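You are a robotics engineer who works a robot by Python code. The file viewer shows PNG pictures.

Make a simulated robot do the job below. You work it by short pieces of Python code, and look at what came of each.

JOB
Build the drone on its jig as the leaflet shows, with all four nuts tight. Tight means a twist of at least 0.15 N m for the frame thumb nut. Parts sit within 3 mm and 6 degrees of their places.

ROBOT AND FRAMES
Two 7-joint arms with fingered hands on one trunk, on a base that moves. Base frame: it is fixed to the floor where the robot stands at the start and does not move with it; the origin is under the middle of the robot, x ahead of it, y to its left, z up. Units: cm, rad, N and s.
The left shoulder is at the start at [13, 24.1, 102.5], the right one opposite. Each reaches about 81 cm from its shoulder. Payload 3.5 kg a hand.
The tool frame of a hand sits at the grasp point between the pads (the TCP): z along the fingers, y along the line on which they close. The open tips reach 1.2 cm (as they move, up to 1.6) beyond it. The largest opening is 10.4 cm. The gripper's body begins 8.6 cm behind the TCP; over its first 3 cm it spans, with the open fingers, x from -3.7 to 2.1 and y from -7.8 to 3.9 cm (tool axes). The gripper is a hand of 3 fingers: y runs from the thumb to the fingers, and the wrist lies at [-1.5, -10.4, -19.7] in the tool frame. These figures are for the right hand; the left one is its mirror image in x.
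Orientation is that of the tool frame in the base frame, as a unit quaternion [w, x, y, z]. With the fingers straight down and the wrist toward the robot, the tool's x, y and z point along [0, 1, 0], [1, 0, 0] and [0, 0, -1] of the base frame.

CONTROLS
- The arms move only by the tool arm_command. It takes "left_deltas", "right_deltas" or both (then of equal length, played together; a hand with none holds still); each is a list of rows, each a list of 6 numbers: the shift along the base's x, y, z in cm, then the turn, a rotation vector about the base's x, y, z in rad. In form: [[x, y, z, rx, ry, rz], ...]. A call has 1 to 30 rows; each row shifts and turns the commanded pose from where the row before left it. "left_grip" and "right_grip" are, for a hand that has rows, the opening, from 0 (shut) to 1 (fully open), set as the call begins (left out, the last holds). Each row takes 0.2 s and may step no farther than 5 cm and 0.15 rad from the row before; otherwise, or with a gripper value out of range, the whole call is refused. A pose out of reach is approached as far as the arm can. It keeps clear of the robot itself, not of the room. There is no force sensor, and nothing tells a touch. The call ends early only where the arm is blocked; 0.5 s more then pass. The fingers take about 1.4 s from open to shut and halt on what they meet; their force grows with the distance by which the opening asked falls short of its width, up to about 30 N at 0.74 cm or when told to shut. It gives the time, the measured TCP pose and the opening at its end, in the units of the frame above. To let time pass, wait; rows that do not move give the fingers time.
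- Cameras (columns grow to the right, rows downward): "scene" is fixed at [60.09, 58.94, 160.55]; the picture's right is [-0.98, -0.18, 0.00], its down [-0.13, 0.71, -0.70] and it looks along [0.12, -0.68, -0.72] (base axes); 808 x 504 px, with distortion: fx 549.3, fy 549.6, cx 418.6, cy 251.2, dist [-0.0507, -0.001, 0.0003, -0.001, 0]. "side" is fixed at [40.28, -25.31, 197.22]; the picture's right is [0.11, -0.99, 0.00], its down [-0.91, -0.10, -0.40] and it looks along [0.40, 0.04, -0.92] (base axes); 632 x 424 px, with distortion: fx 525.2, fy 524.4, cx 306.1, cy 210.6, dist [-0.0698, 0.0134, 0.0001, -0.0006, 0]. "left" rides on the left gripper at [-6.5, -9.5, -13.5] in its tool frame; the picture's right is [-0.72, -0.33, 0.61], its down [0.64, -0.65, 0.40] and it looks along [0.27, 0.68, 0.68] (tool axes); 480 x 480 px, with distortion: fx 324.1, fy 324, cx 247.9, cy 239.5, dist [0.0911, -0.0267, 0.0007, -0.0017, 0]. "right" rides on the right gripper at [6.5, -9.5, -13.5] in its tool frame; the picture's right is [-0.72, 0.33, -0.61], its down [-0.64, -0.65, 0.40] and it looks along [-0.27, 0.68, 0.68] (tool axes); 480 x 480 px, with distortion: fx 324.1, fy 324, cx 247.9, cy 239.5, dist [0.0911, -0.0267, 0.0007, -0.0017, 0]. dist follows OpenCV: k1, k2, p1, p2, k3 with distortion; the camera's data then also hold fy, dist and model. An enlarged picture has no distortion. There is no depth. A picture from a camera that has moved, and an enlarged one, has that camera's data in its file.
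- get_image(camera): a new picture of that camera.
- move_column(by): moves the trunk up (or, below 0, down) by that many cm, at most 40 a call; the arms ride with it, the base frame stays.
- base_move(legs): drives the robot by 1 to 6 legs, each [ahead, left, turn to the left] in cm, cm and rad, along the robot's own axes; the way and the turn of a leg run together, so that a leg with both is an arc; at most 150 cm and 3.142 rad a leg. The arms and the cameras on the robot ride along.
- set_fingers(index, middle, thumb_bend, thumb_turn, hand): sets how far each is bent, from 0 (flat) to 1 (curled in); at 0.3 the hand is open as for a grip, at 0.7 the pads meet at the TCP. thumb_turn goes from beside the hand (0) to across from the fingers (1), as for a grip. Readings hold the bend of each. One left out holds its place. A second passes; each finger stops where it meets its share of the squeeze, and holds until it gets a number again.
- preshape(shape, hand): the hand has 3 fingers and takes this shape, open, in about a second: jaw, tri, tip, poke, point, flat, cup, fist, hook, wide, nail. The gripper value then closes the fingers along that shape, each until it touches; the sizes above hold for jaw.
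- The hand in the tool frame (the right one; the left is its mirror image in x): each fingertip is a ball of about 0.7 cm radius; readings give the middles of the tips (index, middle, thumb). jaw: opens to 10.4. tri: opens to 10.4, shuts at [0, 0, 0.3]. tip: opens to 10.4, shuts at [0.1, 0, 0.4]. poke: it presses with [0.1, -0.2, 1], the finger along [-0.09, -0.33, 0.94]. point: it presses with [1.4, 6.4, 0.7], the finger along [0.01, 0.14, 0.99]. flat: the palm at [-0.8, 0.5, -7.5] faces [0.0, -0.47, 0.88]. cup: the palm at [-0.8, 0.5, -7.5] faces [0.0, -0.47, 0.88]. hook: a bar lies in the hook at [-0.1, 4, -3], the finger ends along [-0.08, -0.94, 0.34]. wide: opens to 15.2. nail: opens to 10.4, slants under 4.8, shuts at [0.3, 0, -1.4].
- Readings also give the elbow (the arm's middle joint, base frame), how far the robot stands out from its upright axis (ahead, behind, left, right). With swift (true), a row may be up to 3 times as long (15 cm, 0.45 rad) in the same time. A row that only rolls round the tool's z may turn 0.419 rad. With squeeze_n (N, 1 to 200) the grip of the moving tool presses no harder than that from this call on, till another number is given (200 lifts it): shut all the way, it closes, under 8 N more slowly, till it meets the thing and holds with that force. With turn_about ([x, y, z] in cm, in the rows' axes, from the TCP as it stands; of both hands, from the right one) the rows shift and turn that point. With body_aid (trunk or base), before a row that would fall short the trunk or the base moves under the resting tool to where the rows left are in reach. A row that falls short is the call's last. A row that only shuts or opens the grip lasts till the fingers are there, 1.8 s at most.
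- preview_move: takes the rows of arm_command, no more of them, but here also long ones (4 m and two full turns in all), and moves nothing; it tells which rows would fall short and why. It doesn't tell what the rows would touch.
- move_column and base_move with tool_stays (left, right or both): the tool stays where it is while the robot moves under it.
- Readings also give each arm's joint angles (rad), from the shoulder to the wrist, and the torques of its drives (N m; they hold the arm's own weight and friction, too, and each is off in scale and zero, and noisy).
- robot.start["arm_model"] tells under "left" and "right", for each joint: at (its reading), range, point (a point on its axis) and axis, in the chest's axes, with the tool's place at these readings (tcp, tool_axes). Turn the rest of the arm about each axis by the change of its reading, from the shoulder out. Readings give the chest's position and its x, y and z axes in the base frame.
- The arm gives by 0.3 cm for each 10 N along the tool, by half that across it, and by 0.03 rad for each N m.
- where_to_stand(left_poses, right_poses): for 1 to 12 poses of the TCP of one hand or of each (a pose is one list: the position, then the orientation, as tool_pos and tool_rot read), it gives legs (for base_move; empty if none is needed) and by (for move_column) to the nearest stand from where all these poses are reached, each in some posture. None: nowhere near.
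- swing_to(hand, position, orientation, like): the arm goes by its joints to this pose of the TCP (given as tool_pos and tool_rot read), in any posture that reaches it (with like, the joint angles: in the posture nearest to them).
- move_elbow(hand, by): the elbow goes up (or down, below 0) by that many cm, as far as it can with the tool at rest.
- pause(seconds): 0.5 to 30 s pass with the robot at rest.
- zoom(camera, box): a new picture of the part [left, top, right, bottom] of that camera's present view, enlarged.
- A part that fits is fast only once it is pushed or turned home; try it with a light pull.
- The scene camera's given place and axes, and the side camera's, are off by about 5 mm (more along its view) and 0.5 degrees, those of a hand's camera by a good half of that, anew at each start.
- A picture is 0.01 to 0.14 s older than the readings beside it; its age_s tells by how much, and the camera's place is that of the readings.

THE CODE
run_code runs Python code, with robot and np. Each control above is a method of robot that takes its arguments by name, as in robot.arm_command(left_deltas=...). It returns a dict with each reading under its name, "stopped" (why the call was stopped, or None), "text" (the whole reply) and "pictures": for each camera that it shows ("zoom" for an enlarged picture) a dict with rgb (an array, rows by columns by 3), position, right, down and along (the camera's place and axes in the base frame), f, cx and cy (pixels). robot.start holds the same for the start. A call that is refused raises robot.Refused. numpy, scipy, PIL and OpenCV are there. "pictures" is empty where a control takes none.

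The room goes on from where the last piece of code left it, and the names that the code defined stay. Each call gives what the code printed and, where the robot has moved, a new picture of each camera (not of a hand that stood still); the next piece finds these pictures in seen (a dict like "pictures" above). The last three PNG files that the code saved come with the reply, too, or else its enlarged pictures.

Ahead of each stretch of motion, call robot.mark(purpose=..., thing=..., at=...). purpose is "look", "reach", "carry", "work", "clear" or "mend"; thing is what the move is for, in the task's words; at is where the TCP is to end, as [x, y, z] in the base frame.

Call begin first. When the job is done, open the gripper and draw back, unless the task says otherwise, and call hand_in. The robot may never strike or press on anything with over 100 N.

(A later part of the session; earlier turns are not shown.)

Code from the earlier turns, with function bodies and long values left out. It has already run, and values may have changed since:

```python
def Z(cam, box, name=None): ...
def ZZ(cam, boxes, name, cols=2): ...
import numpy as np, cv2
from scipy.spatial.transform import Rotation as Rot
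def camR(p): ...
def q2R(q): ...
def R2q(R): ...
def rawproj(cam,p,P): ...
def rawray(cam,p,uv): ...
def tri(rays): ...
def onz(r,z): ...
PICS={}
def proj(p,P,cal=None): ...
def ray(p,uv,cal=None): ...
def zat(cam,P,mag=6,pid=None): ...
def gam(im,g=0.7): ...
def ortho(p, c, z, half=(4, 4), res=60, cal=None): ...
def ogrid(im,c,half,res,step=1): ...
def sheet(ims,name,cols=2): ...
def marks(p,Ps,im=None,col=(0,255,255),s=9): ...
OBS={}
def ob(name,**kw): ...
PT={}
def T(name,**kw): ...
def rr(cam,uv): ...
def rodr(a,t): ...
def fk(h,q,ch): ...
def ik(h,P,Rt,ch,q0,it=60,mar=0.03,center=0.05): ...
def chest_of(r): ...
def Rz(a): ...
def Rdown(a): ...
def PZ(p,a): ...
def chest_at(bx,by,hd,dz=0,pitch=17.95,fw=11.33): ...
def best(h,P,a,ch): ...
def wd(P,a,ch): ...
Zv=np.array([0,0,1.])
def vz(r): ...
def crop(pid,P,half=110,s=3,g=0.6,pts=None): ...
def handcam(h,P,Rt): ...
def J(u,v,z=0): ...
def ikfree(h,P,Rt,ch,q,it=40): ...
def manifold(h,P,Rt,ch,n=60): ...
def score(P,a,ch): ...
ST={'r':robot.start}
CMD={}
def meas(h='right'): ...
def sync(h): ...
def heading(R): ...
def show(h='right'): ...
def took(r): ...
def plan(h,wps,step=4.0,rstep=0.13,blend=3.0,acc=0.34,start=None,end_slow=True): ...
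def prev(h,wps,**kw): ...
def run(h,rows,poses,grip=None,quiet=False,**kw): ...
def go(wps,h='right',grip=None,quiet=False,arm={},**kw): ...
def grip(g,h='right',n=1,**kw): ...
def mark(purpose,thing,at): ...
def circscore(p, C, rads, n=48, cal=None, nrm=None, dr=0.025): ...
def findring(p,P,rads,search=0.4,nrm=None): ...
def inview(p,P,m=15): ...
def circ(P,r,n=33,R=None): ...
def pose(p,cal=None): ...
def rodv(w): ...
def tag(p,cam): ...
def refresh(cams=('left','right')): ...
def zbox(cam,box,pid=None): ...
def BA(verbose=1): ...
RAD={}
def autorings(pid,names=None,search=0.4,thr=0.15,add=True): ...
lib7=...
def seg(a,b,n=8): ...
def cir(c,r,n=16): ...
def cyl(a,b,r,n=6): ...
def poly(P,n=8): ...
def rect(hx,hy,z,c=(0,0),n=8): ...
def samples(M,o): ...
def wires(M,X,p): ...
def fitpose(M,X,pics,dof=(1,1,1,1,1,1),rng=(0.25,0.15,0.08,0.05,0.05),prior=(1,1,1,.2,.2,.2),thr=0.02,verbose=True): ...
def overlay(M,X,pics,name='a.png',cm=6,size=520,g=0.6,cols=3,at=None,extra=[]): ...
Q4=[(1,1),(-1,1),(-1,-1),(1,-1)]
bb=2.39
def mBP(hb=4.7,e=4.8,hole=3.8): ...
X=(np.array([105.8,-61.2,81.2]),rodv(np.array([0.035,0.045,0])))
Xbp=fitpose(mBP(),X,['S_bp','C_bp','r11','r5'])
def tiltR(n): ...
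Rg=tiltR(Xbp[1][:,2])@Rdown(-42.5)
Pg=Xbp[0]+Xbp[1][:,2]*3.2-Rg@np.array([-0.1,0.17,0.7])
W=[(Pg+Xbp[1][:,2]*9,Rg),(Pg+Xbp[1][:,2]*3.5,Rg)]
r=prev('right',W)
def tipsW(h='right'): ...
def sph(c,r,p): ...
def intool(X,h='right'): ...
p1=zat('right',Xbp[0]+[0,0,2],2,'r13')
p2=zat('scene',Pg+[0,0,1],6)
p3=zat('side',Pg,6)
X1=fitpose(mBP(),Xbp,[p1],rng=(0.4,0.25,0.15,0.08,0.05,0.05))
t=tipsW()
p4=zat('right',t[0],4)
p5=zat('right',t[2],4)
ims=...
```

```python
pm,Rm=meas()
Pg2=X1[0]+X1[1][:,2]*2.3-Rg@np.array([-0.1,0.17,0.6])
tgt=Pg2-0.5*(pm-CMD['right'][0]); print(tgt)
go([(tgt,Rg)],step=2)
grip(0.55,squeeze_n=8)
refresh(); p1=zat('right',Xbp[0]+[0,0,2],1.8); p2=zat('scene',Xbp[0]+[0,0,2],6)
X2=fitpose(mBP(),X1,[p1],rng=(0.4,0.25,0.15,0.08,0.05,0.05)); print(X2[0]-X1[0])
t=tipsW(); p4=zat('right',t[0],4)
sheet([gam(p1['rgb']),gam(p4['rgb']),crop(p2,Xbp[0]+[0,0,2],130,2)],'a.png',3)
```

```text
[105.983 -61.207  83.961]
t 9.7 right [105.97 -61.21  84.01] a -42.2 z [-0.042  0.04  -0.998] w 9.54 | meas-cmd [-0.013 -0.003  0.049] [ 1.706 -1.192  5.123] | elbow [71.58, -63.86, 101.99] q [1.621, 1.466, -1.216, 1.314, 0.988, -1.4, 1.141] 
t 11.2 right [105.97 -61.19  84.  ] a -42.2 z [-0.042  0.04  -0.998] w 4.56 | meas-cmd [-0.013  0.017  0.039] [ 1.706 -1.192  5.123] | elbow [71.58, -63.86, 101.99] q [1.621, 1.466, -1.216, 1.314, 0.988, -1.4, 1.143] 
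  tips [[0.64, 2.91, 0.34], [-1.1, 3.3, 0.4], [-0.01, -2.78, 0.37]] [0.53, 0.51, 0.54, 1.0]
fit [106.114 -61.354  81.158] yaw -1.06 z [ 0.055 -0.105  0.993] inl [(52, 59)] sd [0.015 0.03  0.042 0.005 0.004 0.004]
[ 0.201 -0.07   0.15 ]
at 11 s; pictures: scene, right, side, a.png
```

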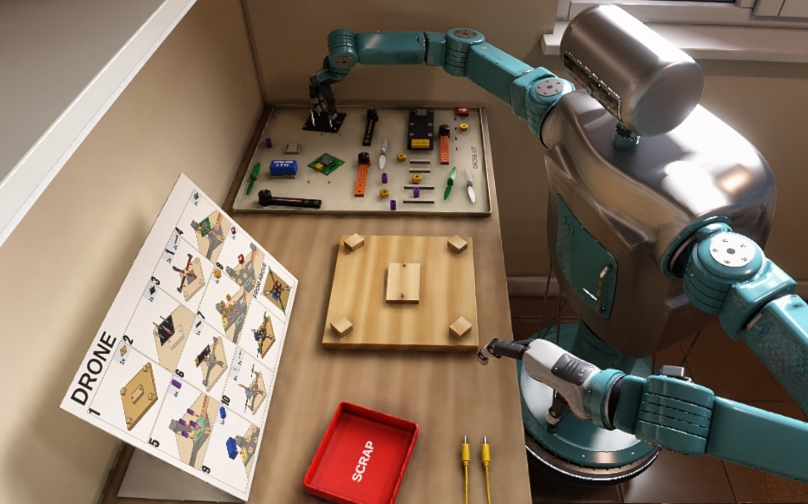

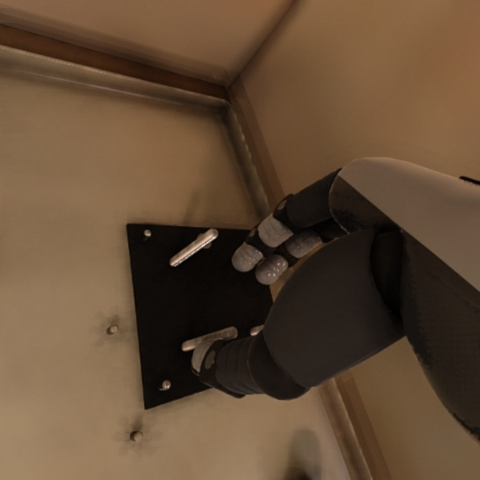

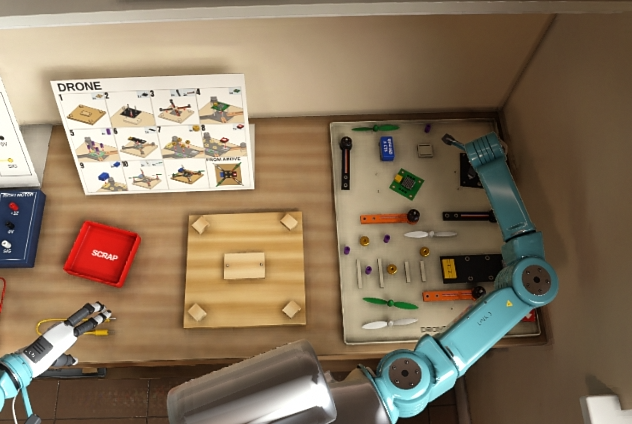

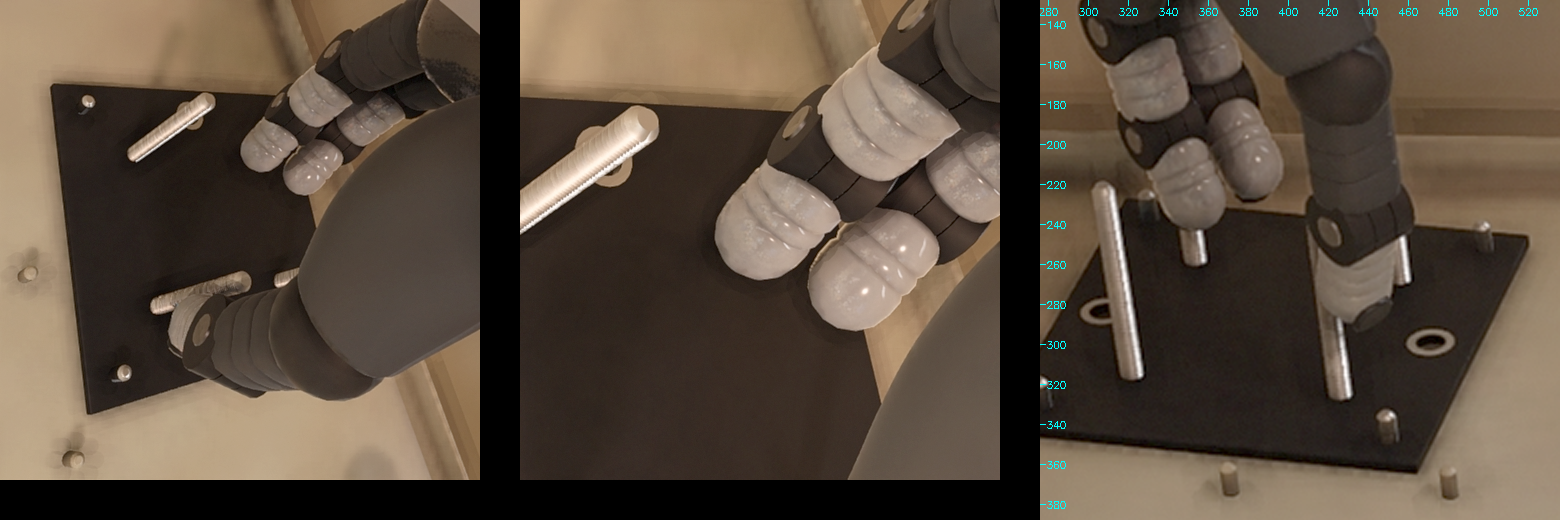

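```python
p3=zat('side',Xbp[0]+[1,-1,2],6)
X2=fitpose(mBP(),(np.array([107.0,-62.4,80.8]),np.eye(3)),[p1,p2],rng=(0.6,0.4,0.25,0.15,0.08,0.05,0.05),prior=(2,2,1,.1,.1,.2))
overlay(mBP(),X2,[p1,p2,p3],cm=7)
c,R=intool(X2); print([c+R@np.array([a*bb,b*bb,2.3]) for a,b in Q4])
```

```text
fit [107.124 -62.039  80.756] yaw 0.14 z [-0.007  0.018  1.   ] inl [(105, 118), (138, 166)] sd [0.008 0.015 0.017 0.003 0.002 0.002]
[array([3.541, 1.596, 0.886]), array([ 0.322, -1.929,  1.121]), array([-3.211,  1.278,  0.839]), array([0.009, 4.804, 0.604])]
at 11 s; pictures: a.png
```

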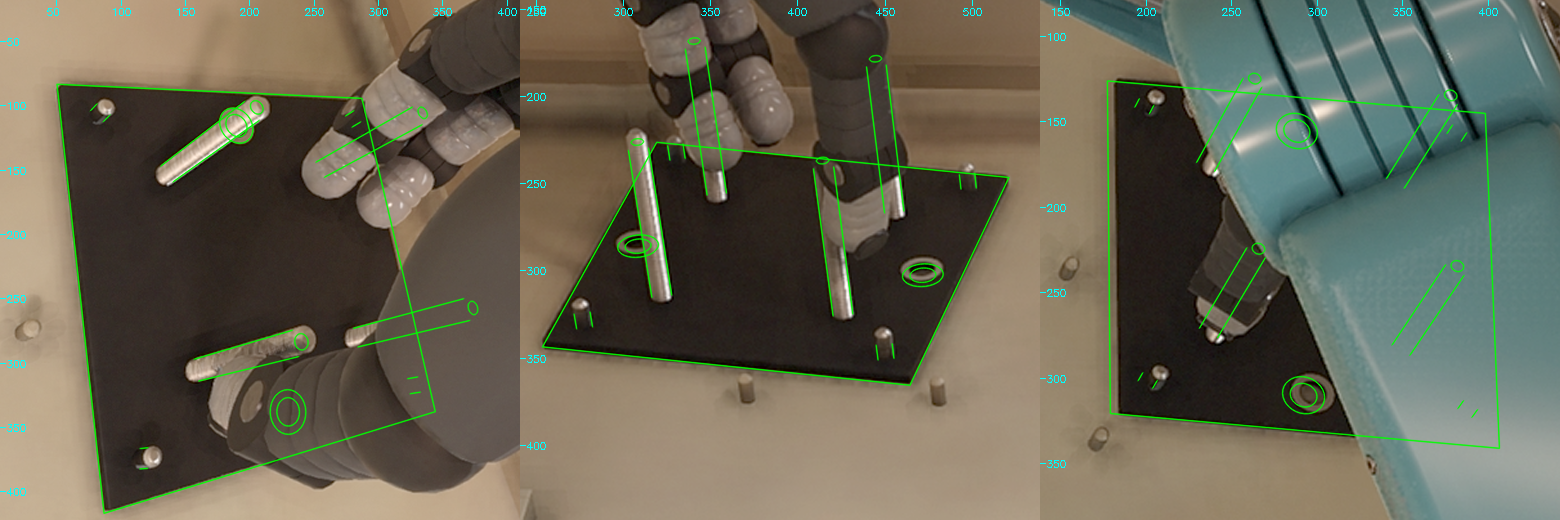

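```python
def mBP2(hb=4.72):
    M=[cir((s*3.8,0,0),r,24) for s in(1,-1) for r in (0.33,0.52)]
    for a,b in Q4: M+=[cyl((a*bb,b*bb,0.2),(a*bb,b*bb,hb-.2),0.25,10),cir((a*bb,b*bb,hb),0.15,8),cyl((a*3.95,b*3.95,0.1),(a*3.95,b*3.95,0.55),0.2,3)]
    return M
def mBPv(p):
    return mBP2()+rect(4.8,4.8,0,n=6)
X2=fitpose(mBP2(),(X2[0]+[0,0,0.15],X2[1]),[p1,p2,p3],rng=(0.3,0.25,0.15,0.1,0.08,0.05,0.05),prior=(2,2,1,.1,.1,.2))
overlay(mBP(),X2,[p1,p2,p3],cm=7)
c,R=intool(X2); print([c+R@np.array([a*bb,b*bb,2.3]) for a,b in Q4], c+R@np.array([bb,-bb,4.7]))
```

```text
fit [107.128 -62.052  80.902] yaw 0.24 z [-0.002  0.009  1.   ] inl [(100, 115), (162, 182), (74, 101)] sd [0.008 0.013 0.013 0.003 0.002 0.002]
[array([3.528, 1.616, 0.73 ]), array([ 0.302, -1.905,  0.938]), array([-3.225,  1.312,  0.699]), array([0.001, 4.833, 0.492])] [ 0.019  4.676 -1.903]
at 11 s; pictures: a.png
```

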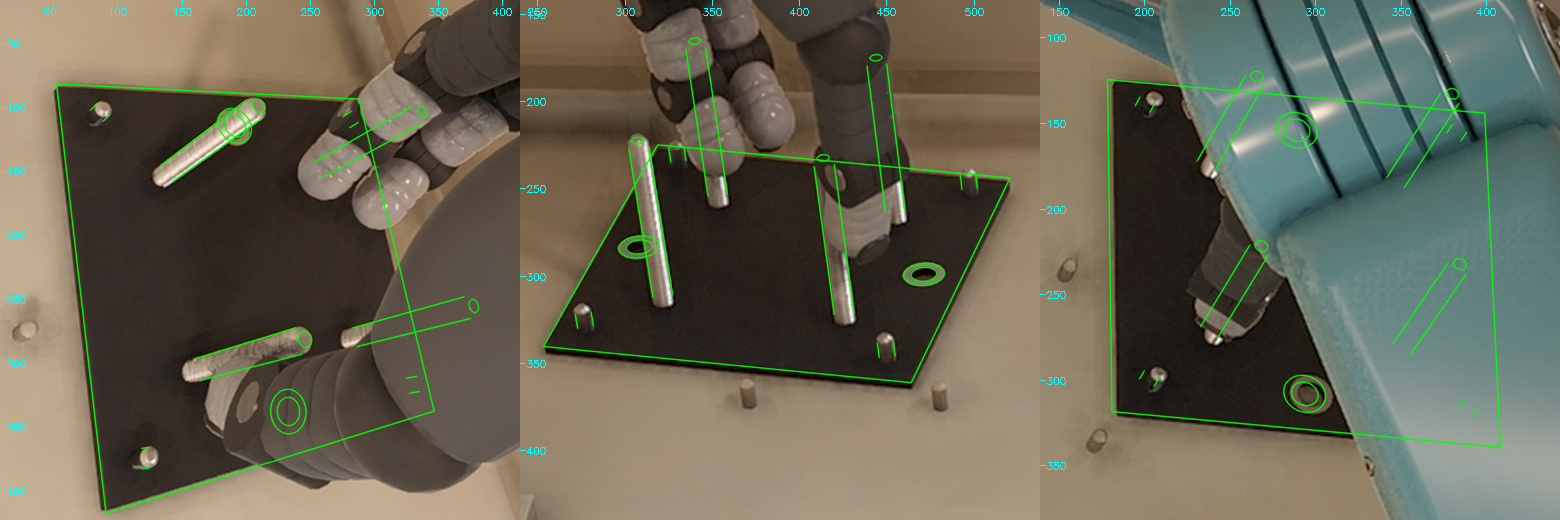

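```python
P,R=CMD['right']
top=np.array([X2[0][0],X2[0][1],87.6])
mark('mend','base plate',top)
go([(P-0.8*R[:,1]+[0,0,0.8],R),(P-0.6*R[:,1]+[0,0,3.3],Rdown(-45)),(top,Rdown(-45))],step=2,blend=1)
refresh(); p1=zat('right',X2[0]+[0,0,2],1.8); p2=zat('scene',X2[0]+[0,0,2],6)
X3=fitpose(mBP2(),X2,[p1,p2],rng=(0.4,0.25,0.15,0.1,0.08,0.05,0.05),prior=(2,2,1,.1,.1,.2))
overlay(mBP(),X3,[p1,p2],cm=7)
if abs(X3[0][2]-80.85)<0.3 and X3[1][2,2]>0.998:
    r=took(robot.preshape(shape='tip',hand='right')); show(); print(r['right_fingertips'],r['right_bend'])
```

```text
t 12.6 right [106.97 -61.82  87.54] a -44.8 z [ 0.     0.004 -1.   ] w 5.5 | meas-cmd [-0.158  0.232 -0.06 ] [ 4.462 -0.317  3.107] | elbow [71.9, -63.18, 102.37] q [1.676, 1.433, -1.161, 1.281, 0.901, -1.482, 1.129] 
fit [107.296 -62.209  80.849] yaw 0.05 z [ 0.    -0.004  1.   ] inl [(158, 180), (209, 217)] sd [0.006 0.014 0.014 0.003 0.002 0.002]
t 13.5 right [106.97 -61.99  87.49] a -45.0 z [ 0.002  0.001 -1.   ] w 10.01 | meas-cmd [-0.158  0.062 -0.11 ] [ 0.765 -1.847  0.493] | elbow [72.38, -63.13, 102.27] q [1.674, 1.435, -1.161, 1.283, 0.899, -1.48, 1.129] 
[[0.06, 5.72, 0.23], [-0.85, -0.44, -4.26], [0.02, -5.72, 0.21]] [0.31, 0.9, 0.31, 0.97]
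at 14 s; pictures: scene, right, side, a.png
```

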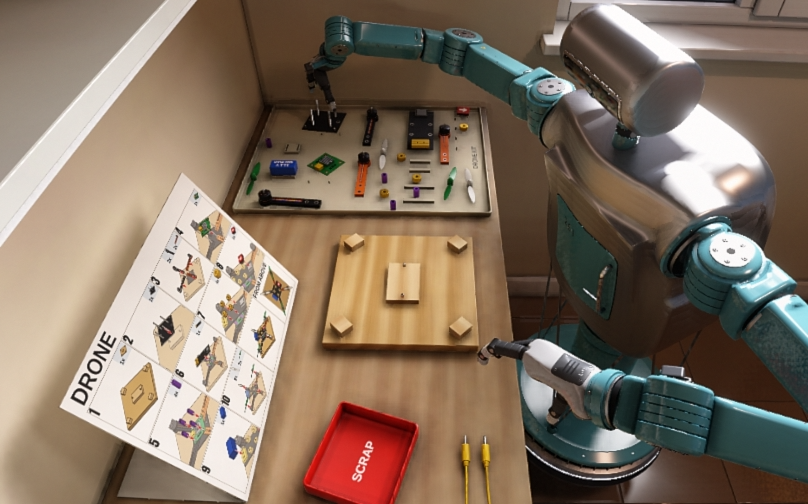

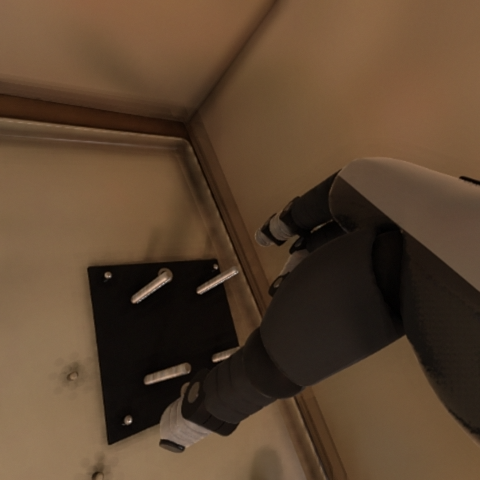

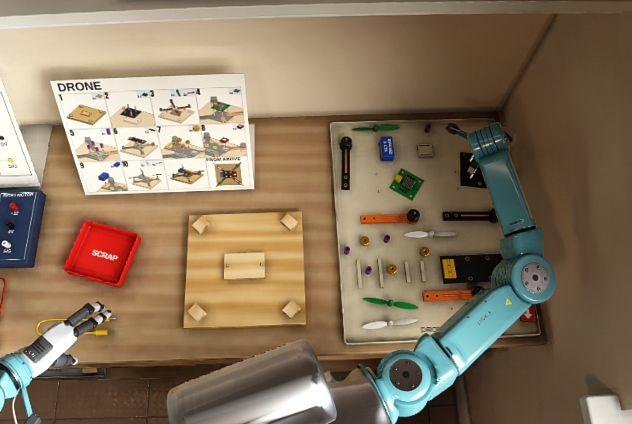

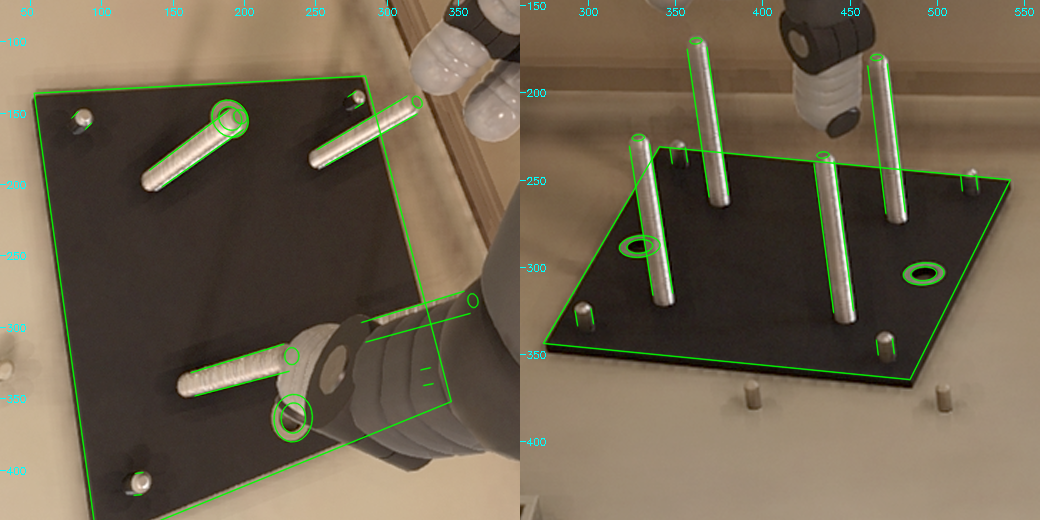

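```python
refresh(); p1=zat('right',X3[0]+[0,0,2],1.8)
Xh=fitpose(mBP2(),X3,[p1],dof=(1,1,1,0,0,1),rng=(0.3,0.15,0.1,0.08,0.05,0.05))
c,R=intool(Xh); b1=c+R@np.array([bb,-bb,3.4]); b2=c+R@np.array([-bb,bb,3.4]); print(b1,b2)
P,Rc=CMD['right']; mid=(b1+b2)/2; d=Rc@(mid-np.array([0.06,0.0,0.45])); yaw=-np.degrees(np.arctan2(b1[0]-b2[0]-0.05,b1[1]-b2[1])); print(d,yaw)
mark('reach','base plate',P+d)
go([(P+d*[1,1,0.4],Rz(-yaw)@Rc),(P+d,None)],grip=0.86,step=2,blend=1)
print(ST['r']['right_fingertips'])
refresh(); p1=zat('right',X3[0]+[0,0,2],1.8); p2=zat('scene',X3[0]+[0,0,2],6)
Xh=fitpose(mBP2(),X3,[p1],dof=(1,1,1,0,0,1),rng=(0.3,0.15,0.1,0.08,0.05,0.05))
c,R=intool(Xh); print(c+R@np.array([bb,-bb,3.4]),c+R@np.array([-bb,bb,3.4]))
t=tipsW(); sheet([crop(p,X3[0]+[0,0,3],h,350/h,0.6,[sph(x,0.65,p) for x in t]) for p,h in ((p1,200),(p2,130))],'a.png')
```

```text
fit [107.285 -62.226  80.748] yaw -0.01 z [ 0.    -0.004  1.   ] inl [(161, 175)] sd [0.006 0.018 0.032 0.002]
[0.038 3.777 3.355] [ 0.042 -2.983  3.329]
[ 0.267 -0.295 -2.892] 0.45845422518640205
t 14.8 right [107.52 -62.31  84.8 ] a -45.4 z [ 0.001  0.003 -1.   ] w 8.81 | meas-cmd [0.125 0.037 0.092] [ 2.61  -1.093  0.335] | elbow [72.1, -63.15, 101.69] q [1.613, 1.429, -1.182, 1.257, 0.908, -1.407, 1.169] 
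[[0.03, 5.27, 0.38], [-0.95, -0.31, -4.7], [-0.01, -5.27, 0.2]]
fit [107.3   -62.11   80.678] yaw -0.00 z [ 0.    -0.004  1.   ] inl [(139, 152)] sd [0.007 0.018 0.027 0.002]
[-0.002  3.094  0.728] [-0.054 -3.666  0.715]
at 15 s; pictures: scene, right, side, a.png
```

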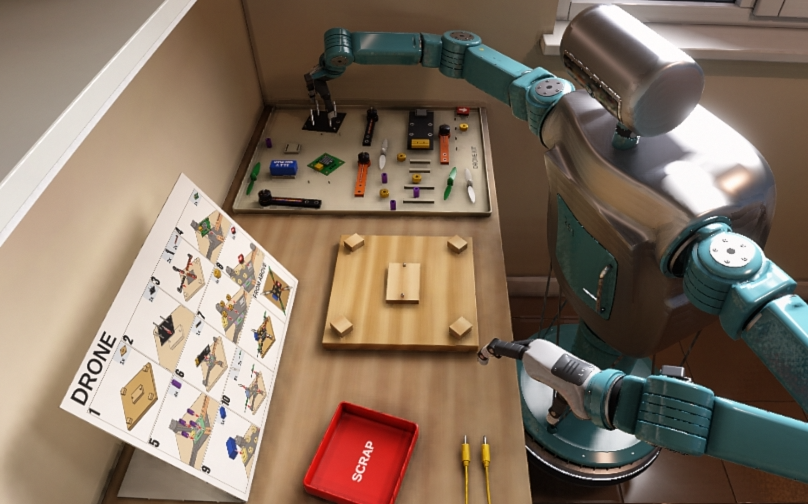

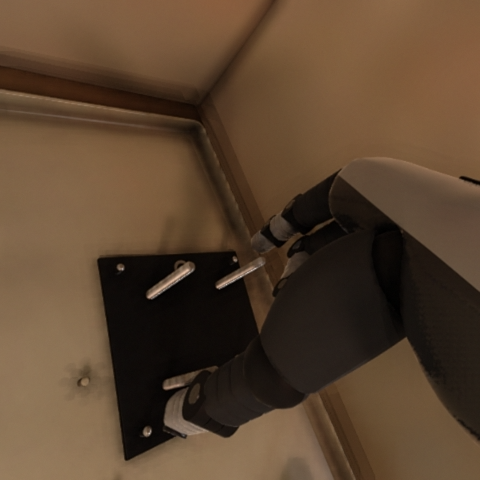

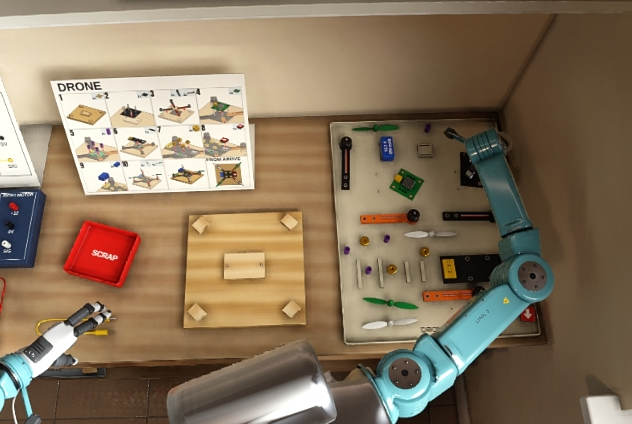

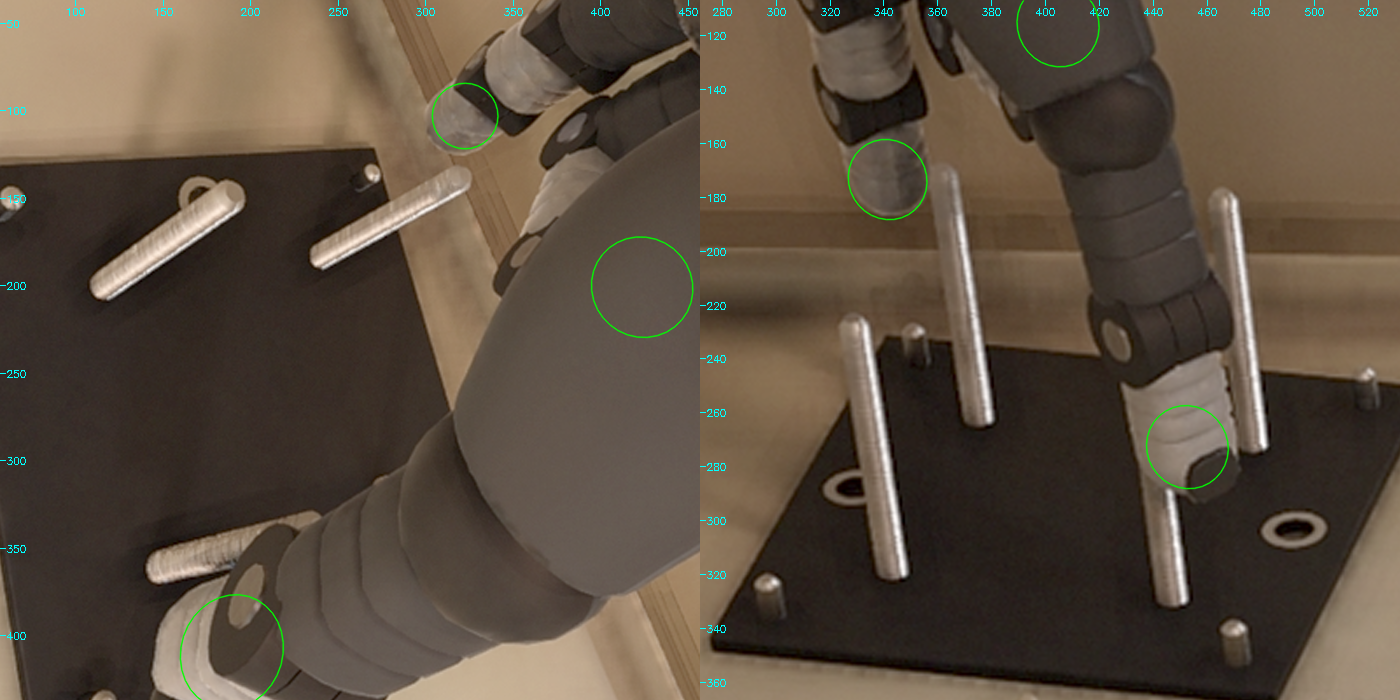

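```python
r=grip(0.55,squeeze_n=12)
if r['right_width']>6.6:
    P,Rc=CMD['right']; mark('carry','base plate',J(0,0,5.5)); go([(P+[0,0,2.5],Rc)],step=1.5)
refresh(); p1=zat('right',X3[0]+[0,0,4],1.8); p2=zat('scene',X3[0]+[0,0,4],6)
Xh=fitpose(mBP2(),(Xh[0]+[0,0,2.5],Xh[1]),[p1],rng=(0.5,0.3,0.15,0.1,0.08,0.05,0.05))
print(intool(Xh)); overlay(mBP(),Xh,[p1,p2],cm=7)
```

```text
t 16.1 right [107.54 -62.29  84.8 ] a -45.3 z [ 0.001  0.003 -1.   ] w 5.27 | meas-cmd [0.145 0.057 0.092] [ 2.609 -1.093  2.186] | elbow [72.1, -63.15, 101.69] q [1.614, 1.428, -1.182, 1.257, 0.908, -1.407, 1.169] 
  tips [[0.02, 3.36, 0.37], [-0.89, -0.41, -4.75], [-0.01, -3.35, 0.31]] [0.49, 0.94, 0.5, 1.0]
fit [107.141 -62.426  82.508] yaw -0.48 z [-0.02  -0.009  1.   ] inl [(52, 61)] sd [0.011 0.032 0.043 0.006 0.004 0.003]
(array([-0.386, -0.181,  2.292]), array([[ 0.705,  0.709, -0.018],
       [ 0.709, -0.705, -0.009],
       [-0.019, -0.006, -1.   ]]))
at 16 s; pictures: scene, right, side, a.png
```

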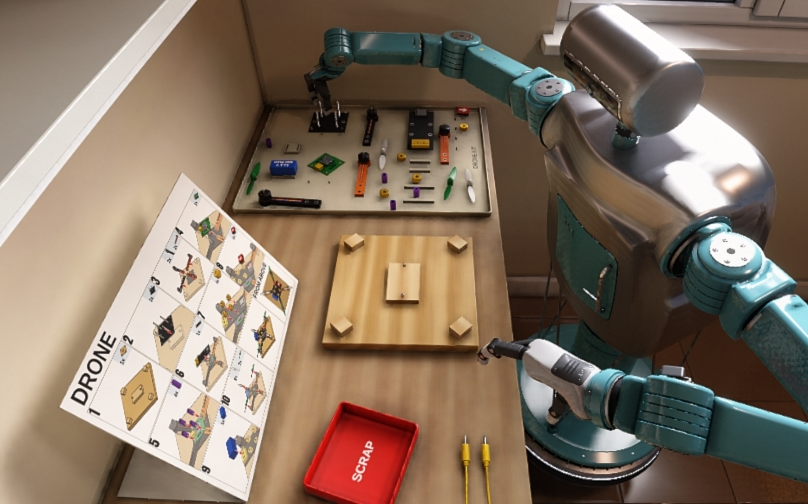

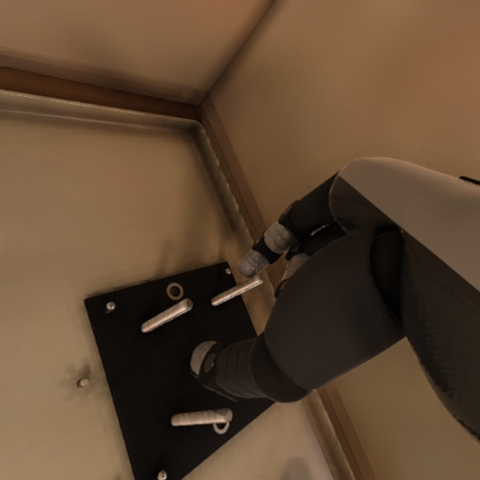

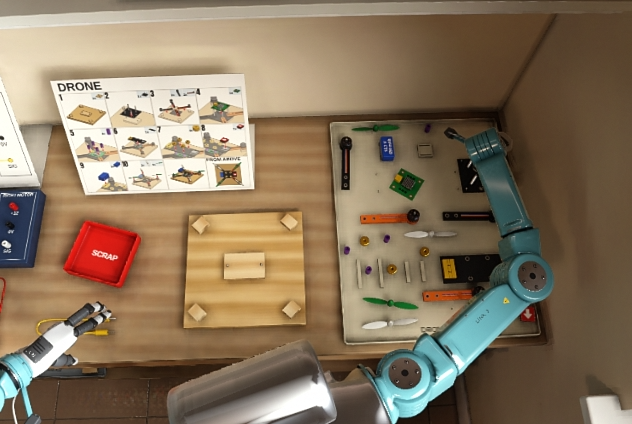

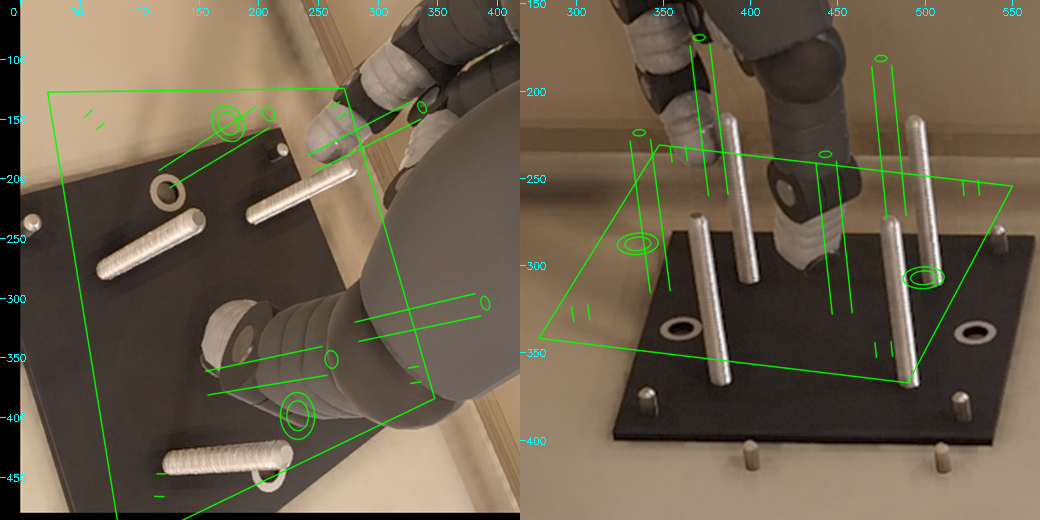

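```python
X4=fitpose(mBP2(),(np.array([105.5,-60.7,80.85]),Rz(8.5)),[p1,p2],dof=(1,1,1,0,0,1),rng=(0.6,0.4,0.25,0.15,0.1,0.08,0.05,0.05),prior=(2,2,.1,.1,.1,.2))
overlay(mBP(),X4,[p1,p2],cm=7)
P,Rc=CMD['right']; yaw4=np.degrees(np.arctan2(X4[1][1,0],X4[1][0,0]))
top=np.array([X4[0][0],X4[0][1],87.6]); mark('mend','base plate',top)
go([([P[0],P[1],87.8],Rc),(top,Rdown(yaw4))],step=3,blend=1,grip=0.8)
r=took(robot.preshape(shape='jaw',hand='right')); show(); print(r['right_fingertips'],r['right_bend'],r['right_joint torques'])
```

```text
fit [105.501 -60.821  81.124] yaw 8.39 z [0. 0. 1.] inl [(34, 51), (127, 145)] sd [0.008 0.019 0.021 0.002]
t 18.7 right [105.59 -60.78  87.66] a 8.6 z [ 0.002 -0.004 -1.   ] w 8.35 | meas-cmd [0.089 0.041 0.06 ] [-4.128 -1.721  3.553] | elbow [67.6, -66.49, 103.34] q [1.58, 1.614, -1.122, 1.276, 1.501, -1.068, 0.056] 
t 19.6 right [105.58 -60.8   87.65] a 8.5 z [ 0.003 -0.003 -1.   ] w 9.63 | meas-cmd [0.079 0.021 0.05 ] [-2.613 -3.026  2.038] | elbow [67.6, -66.49, 103.34] q [1.58, 1.614, -1.122, 1.274, 1.501, -1.068, 0.059] 
[[0.58, 5.84, 0.4], [-1.09, 5.63, 0.41], [-0.04, -5.97, 0.17]] [0.3, 0.32, 0.34, 0.97] [5.5, 4.92, 5.84, 0.61, 0.08, 0.59, 0.04]
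at 20 s; pictures: scene, right, side, a.png
```

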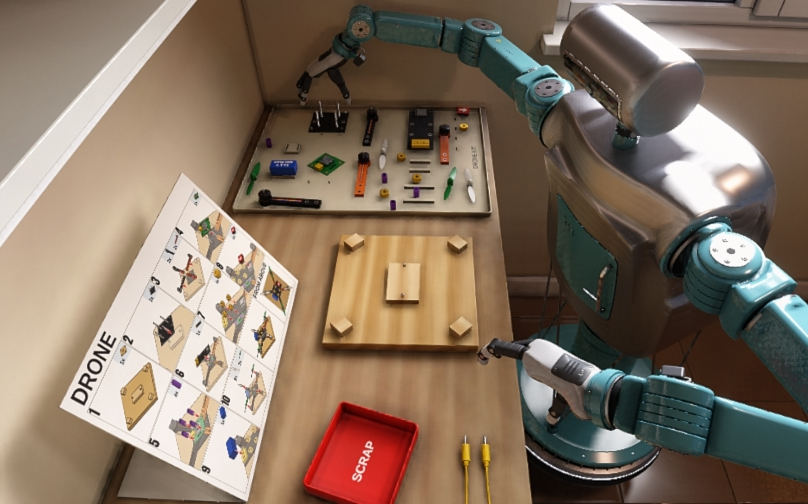

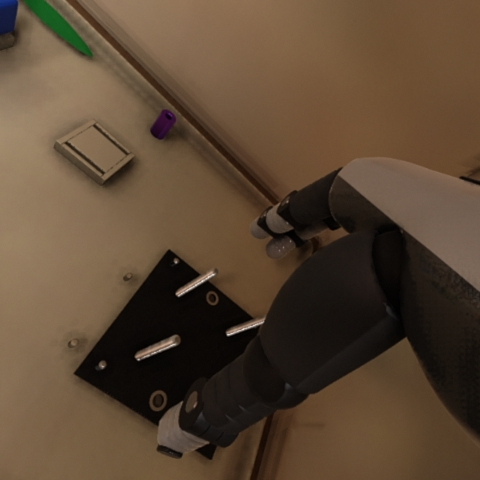

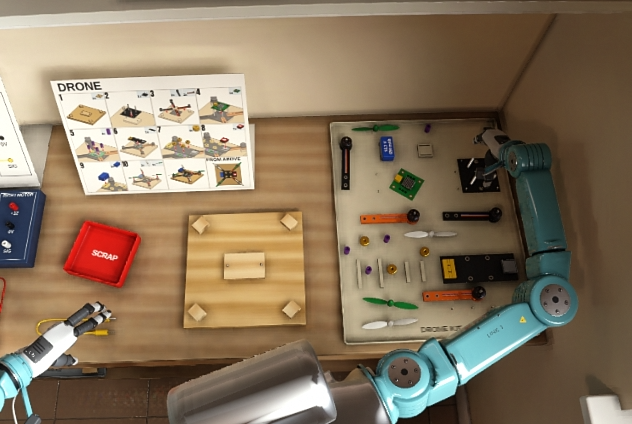

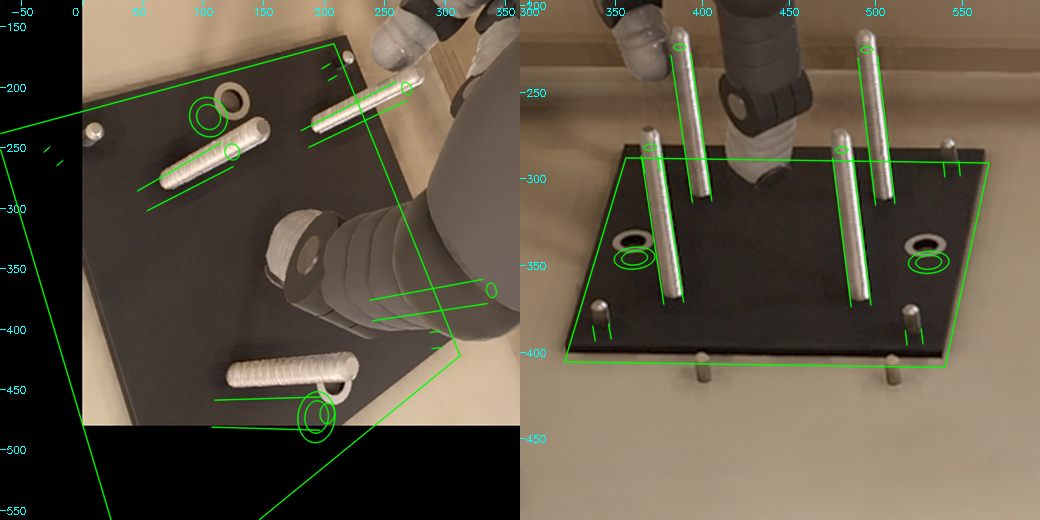

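```python
refresh(); p1=zat('right',X4[0]+[0,0,1],1.8,'r14'); p2=zat('scene',X4[0]+[0,0,2],6,'c14'); p3=zat('side',X4[0]+[0,0,1],6,'s14')
X4=fitpose(mBP2(),(np.array([105.65,-61.7,80.85]),Rz(8.5)),[p1,p2,p3],dof=(1,1,1,0,0,1),rng=(0.4,0.25,0.15,0.1,0.08,0.05,0.05),prior=(2,2,.1,.1,.1,.2))
Xh=fitpose(mBP2(),X4,[p1],dof=(1,1,1,0,0,1),rng=(0.2,0.1,0.08,0.05,0.05)); Xf=fitpose(mBP2(),X4,[p2,p3],dof=(1,1,1,0,0,1),rng=(0.2,0.1,0.08,0.05,0.05))
overlay(mBP()+rect(4.8,4.8,-0.3),X4,[p1,p2,p3],cm=7)
```

```text
fit [105.906 -61.911  80.898] yaw 8.44 z [0. 0. 1.] inl [(150, 185), (204, 212), (95, 129)] sd [0.007 0.007 0.011 0.001]
fit [106.024 -61.958  80.736] yaw 8.44 z [0. 0. 1.] inl [(184, 192)] sd [0.018 0.011 0.036 0.001]
fit [105.984 -62.117  80.77 ] yaw 8.49 z [0. 0. 1.] inl [(207, 213), (172, 184)] sd [0.008 0.009 0.012 0.002]
at 22 s; pictures: a.png
```

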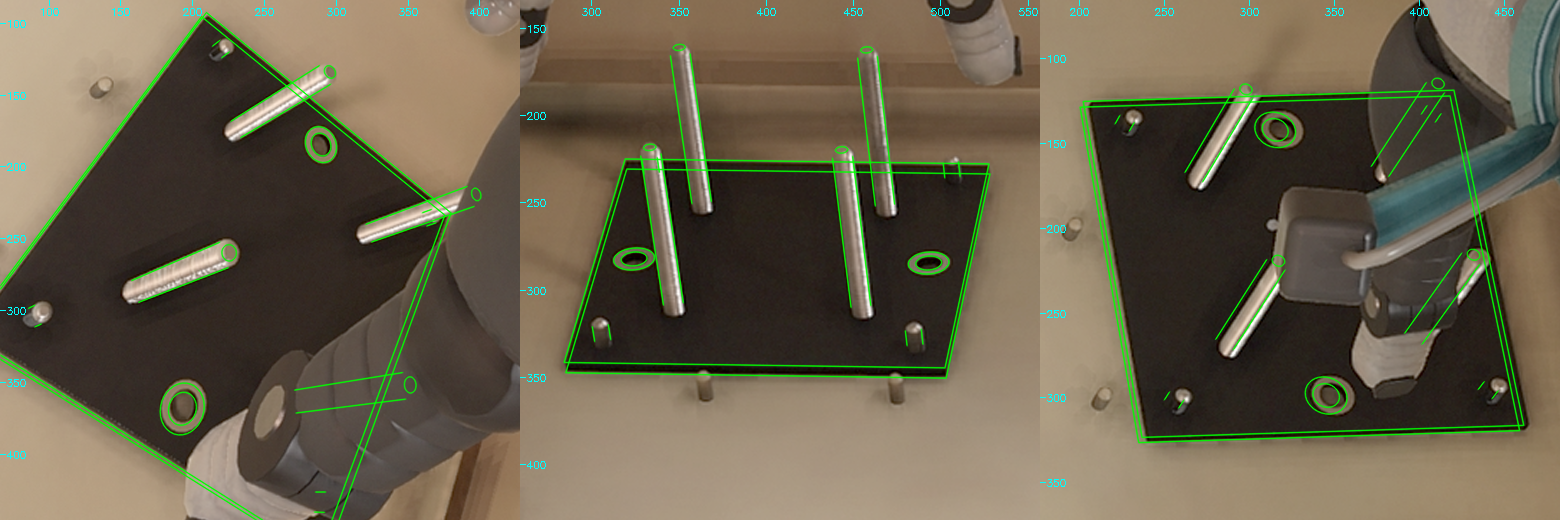

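```python
def gom(wps,h='right',k=0.7,**kw):
    # waypoints in the frame of the readings: takes out most of the present offset between reading and command
    p,R=meas(h); off=(p-CMD[h][0])*k; Ro=rodv(k*Rot.from_matrix(R@CMD[h][1].T).as_rotvec())
    return go([(np.array(P)-off,None if R_ is None else Ro.T@(Rdown(R_) if np.ndim(R_)==0 else R_)) for P,R_ in wps],h,**kw)
Rg=Rdown(8.45); Pg=np.array([106.02,-62.0,81.45])+0.12*Rg[:,0]
mark('reach','base plate',Pg)
gom([(Pg+[0,0,3],Rg),(Pg,Rg)],step=2,blend=2,grip=1.0); r=ST['r']; print(r['right_fingertips'],r['right_bend'],r['right_joint torques'])
refresh(); p1=zat('right',X4[0]+[0,0,1],1.6); p2=zat('scene',X4[0]+[0,0,2],6)
Xh=fitpose(mBP2(),Xh,[p1],dof=(1,1,1,0,0,1),rng=(0.3,0.2,0.1,0.08,0.05,0.05)); print(intool(Xh)[0])
sheet([gam(p1['rgb']),crop(p2,X4[0]+[0,0,1],170,2.5,0.5)],'a.png')
```

```text
t 23.8 right [105.89 -61.71  81.53] a 8.6 z [ 0.002  0.009 -1.   ] w 9.76 | meas-cmd [-0.057  0.186  0.115] [ 6.844 -4.323  4.007] | elbow [68.05, -66.29, 102.97] q [1.463, 1.618, -1.232, 1.232, 1.614, -0.852, 0.012] 
[[0.58, 5.84, 0.4], [-1.12, 5.92, 0.4], [0.09, -5.92, 0.1]] [0.3, 0.3, 0.34, 0.97] [4.2, 6.7, 4.91, 0.27, 0.12, 0.39, 0.07]
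fit [105.896 -61.896  80.678] yaw 8.45 z [0. 0. 1.] inl [(151, 158)] sd [0.017 0.009 0.024 0.002]
[-0.192 -0.025  0.85 ]
at 24 s; pictures: scene, right, side, a.png
```

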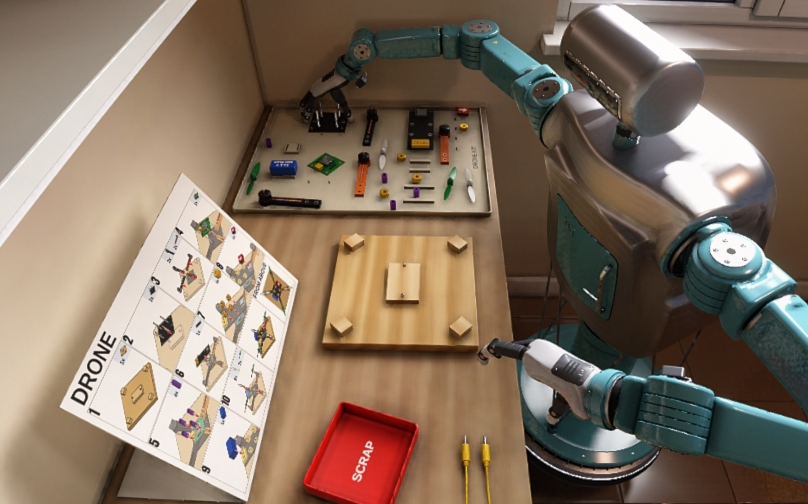

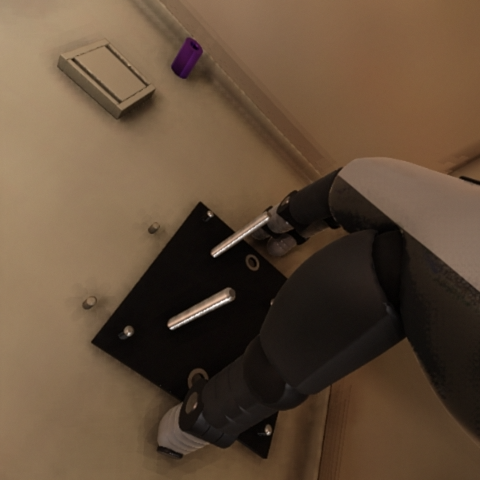

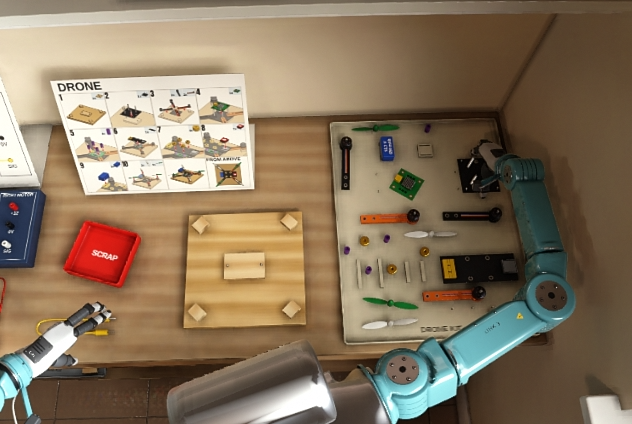

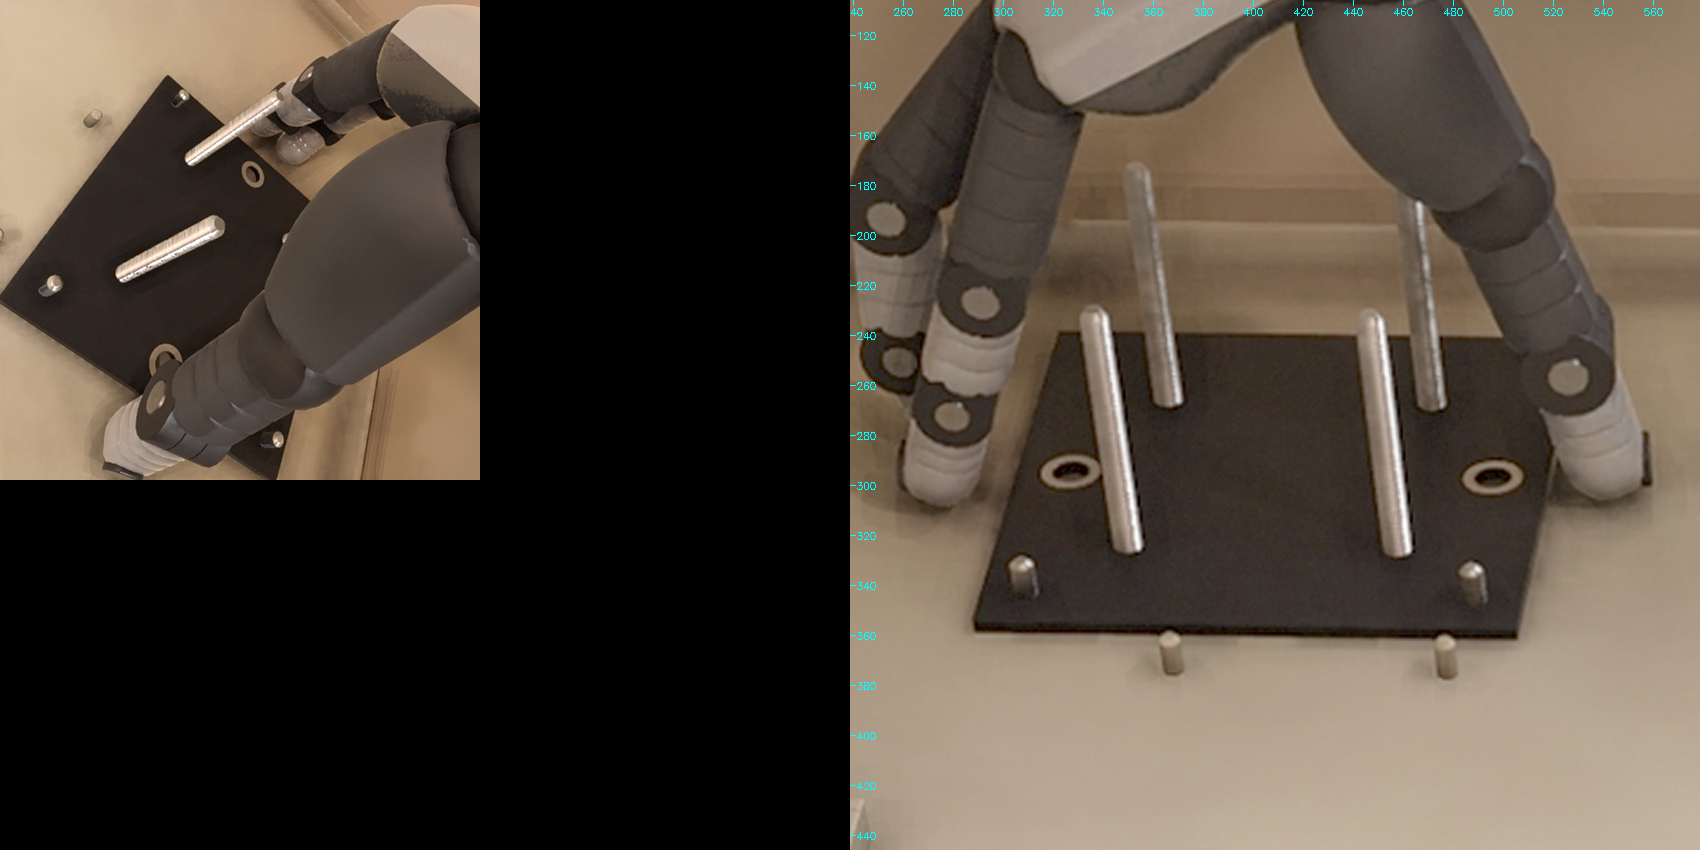

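```python
P,Rc=CMD['right']; go([(P+[0,0,-0.32],Rc)]); r=ST['r']; print(r['right_fingertips'],r['right_bend'],r['right_joint torques'])
r=grip(0.8,squeeze_n=15); print(r['right_joint torques'])
refresh(); p1=zat('right',X4[0]+[0,0,1],1.6); p2=zat('scene',X4[0]+[0,0,2],6)
Xh=fitpose(mBP2(),Xh,[p1],rng=(0.3,0.2,0.1,0.08,0.05,0.05)); print(intool(Xh)[0])
sheet([gam(p1['rgb']),crop(p2,X4[0]+[0,0,1],170,2.5,0.5)],'a.png')
```

```text
t 25.4 right [105.97 -61.89  81.56] a 8.5 z [ 0.011  0.006 -1.   ] w 9.8 | meas-cmd [0.023 0.006 0.465] [  4.636 -12.985   2.486] | elbow [68.05, -66.29, 102.97] q [1.461, 1.618, -1.234, 1.232, 1.614, -0.84, 0.012] 
[[0.58, 5.84, 0.4], [-1.09, 5.8, 0.38], [0.09, -5.92, 0.1]] [0.3, 0.3, 0.34, 0.97] [2.84, 5.49, 3.52, 0.36, 0.17, 0.04, 0.07]
t 26.3 right [105.99 -61.88  81.51] a 8.5 z [ 0.002  0.006 -1.   ] w 8.82 | meas-cmd [0.043 0.016 0.415] [ 4.018 -4.526  2.495] | elbow [67.75, -66.11, 102.87] q [1.461, 1.613, -1.23, 1.227, 1.611, -0.85, 0.012] 
  tips [[0.55, 5.34, 0.45], [-1.13, 5.64, 0.27], [-0.04, -5.07, 0.26]] [0.35, 0.32, 0.39, 0.98]
[3.22, 4.83, 3.33, -0.3, -0.04, -0.3, -0.07]
fit [106.064 -61.838  80.868] yaw 8.09 z [-0.023  0.003  1.   ] inl [(125, 137)] sd [0.029 0.012 0.033 0.003 0.003 0.002]
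[0.027 0.078 0.643]
at 26 s; pictures: scene, right, side, a.png
```

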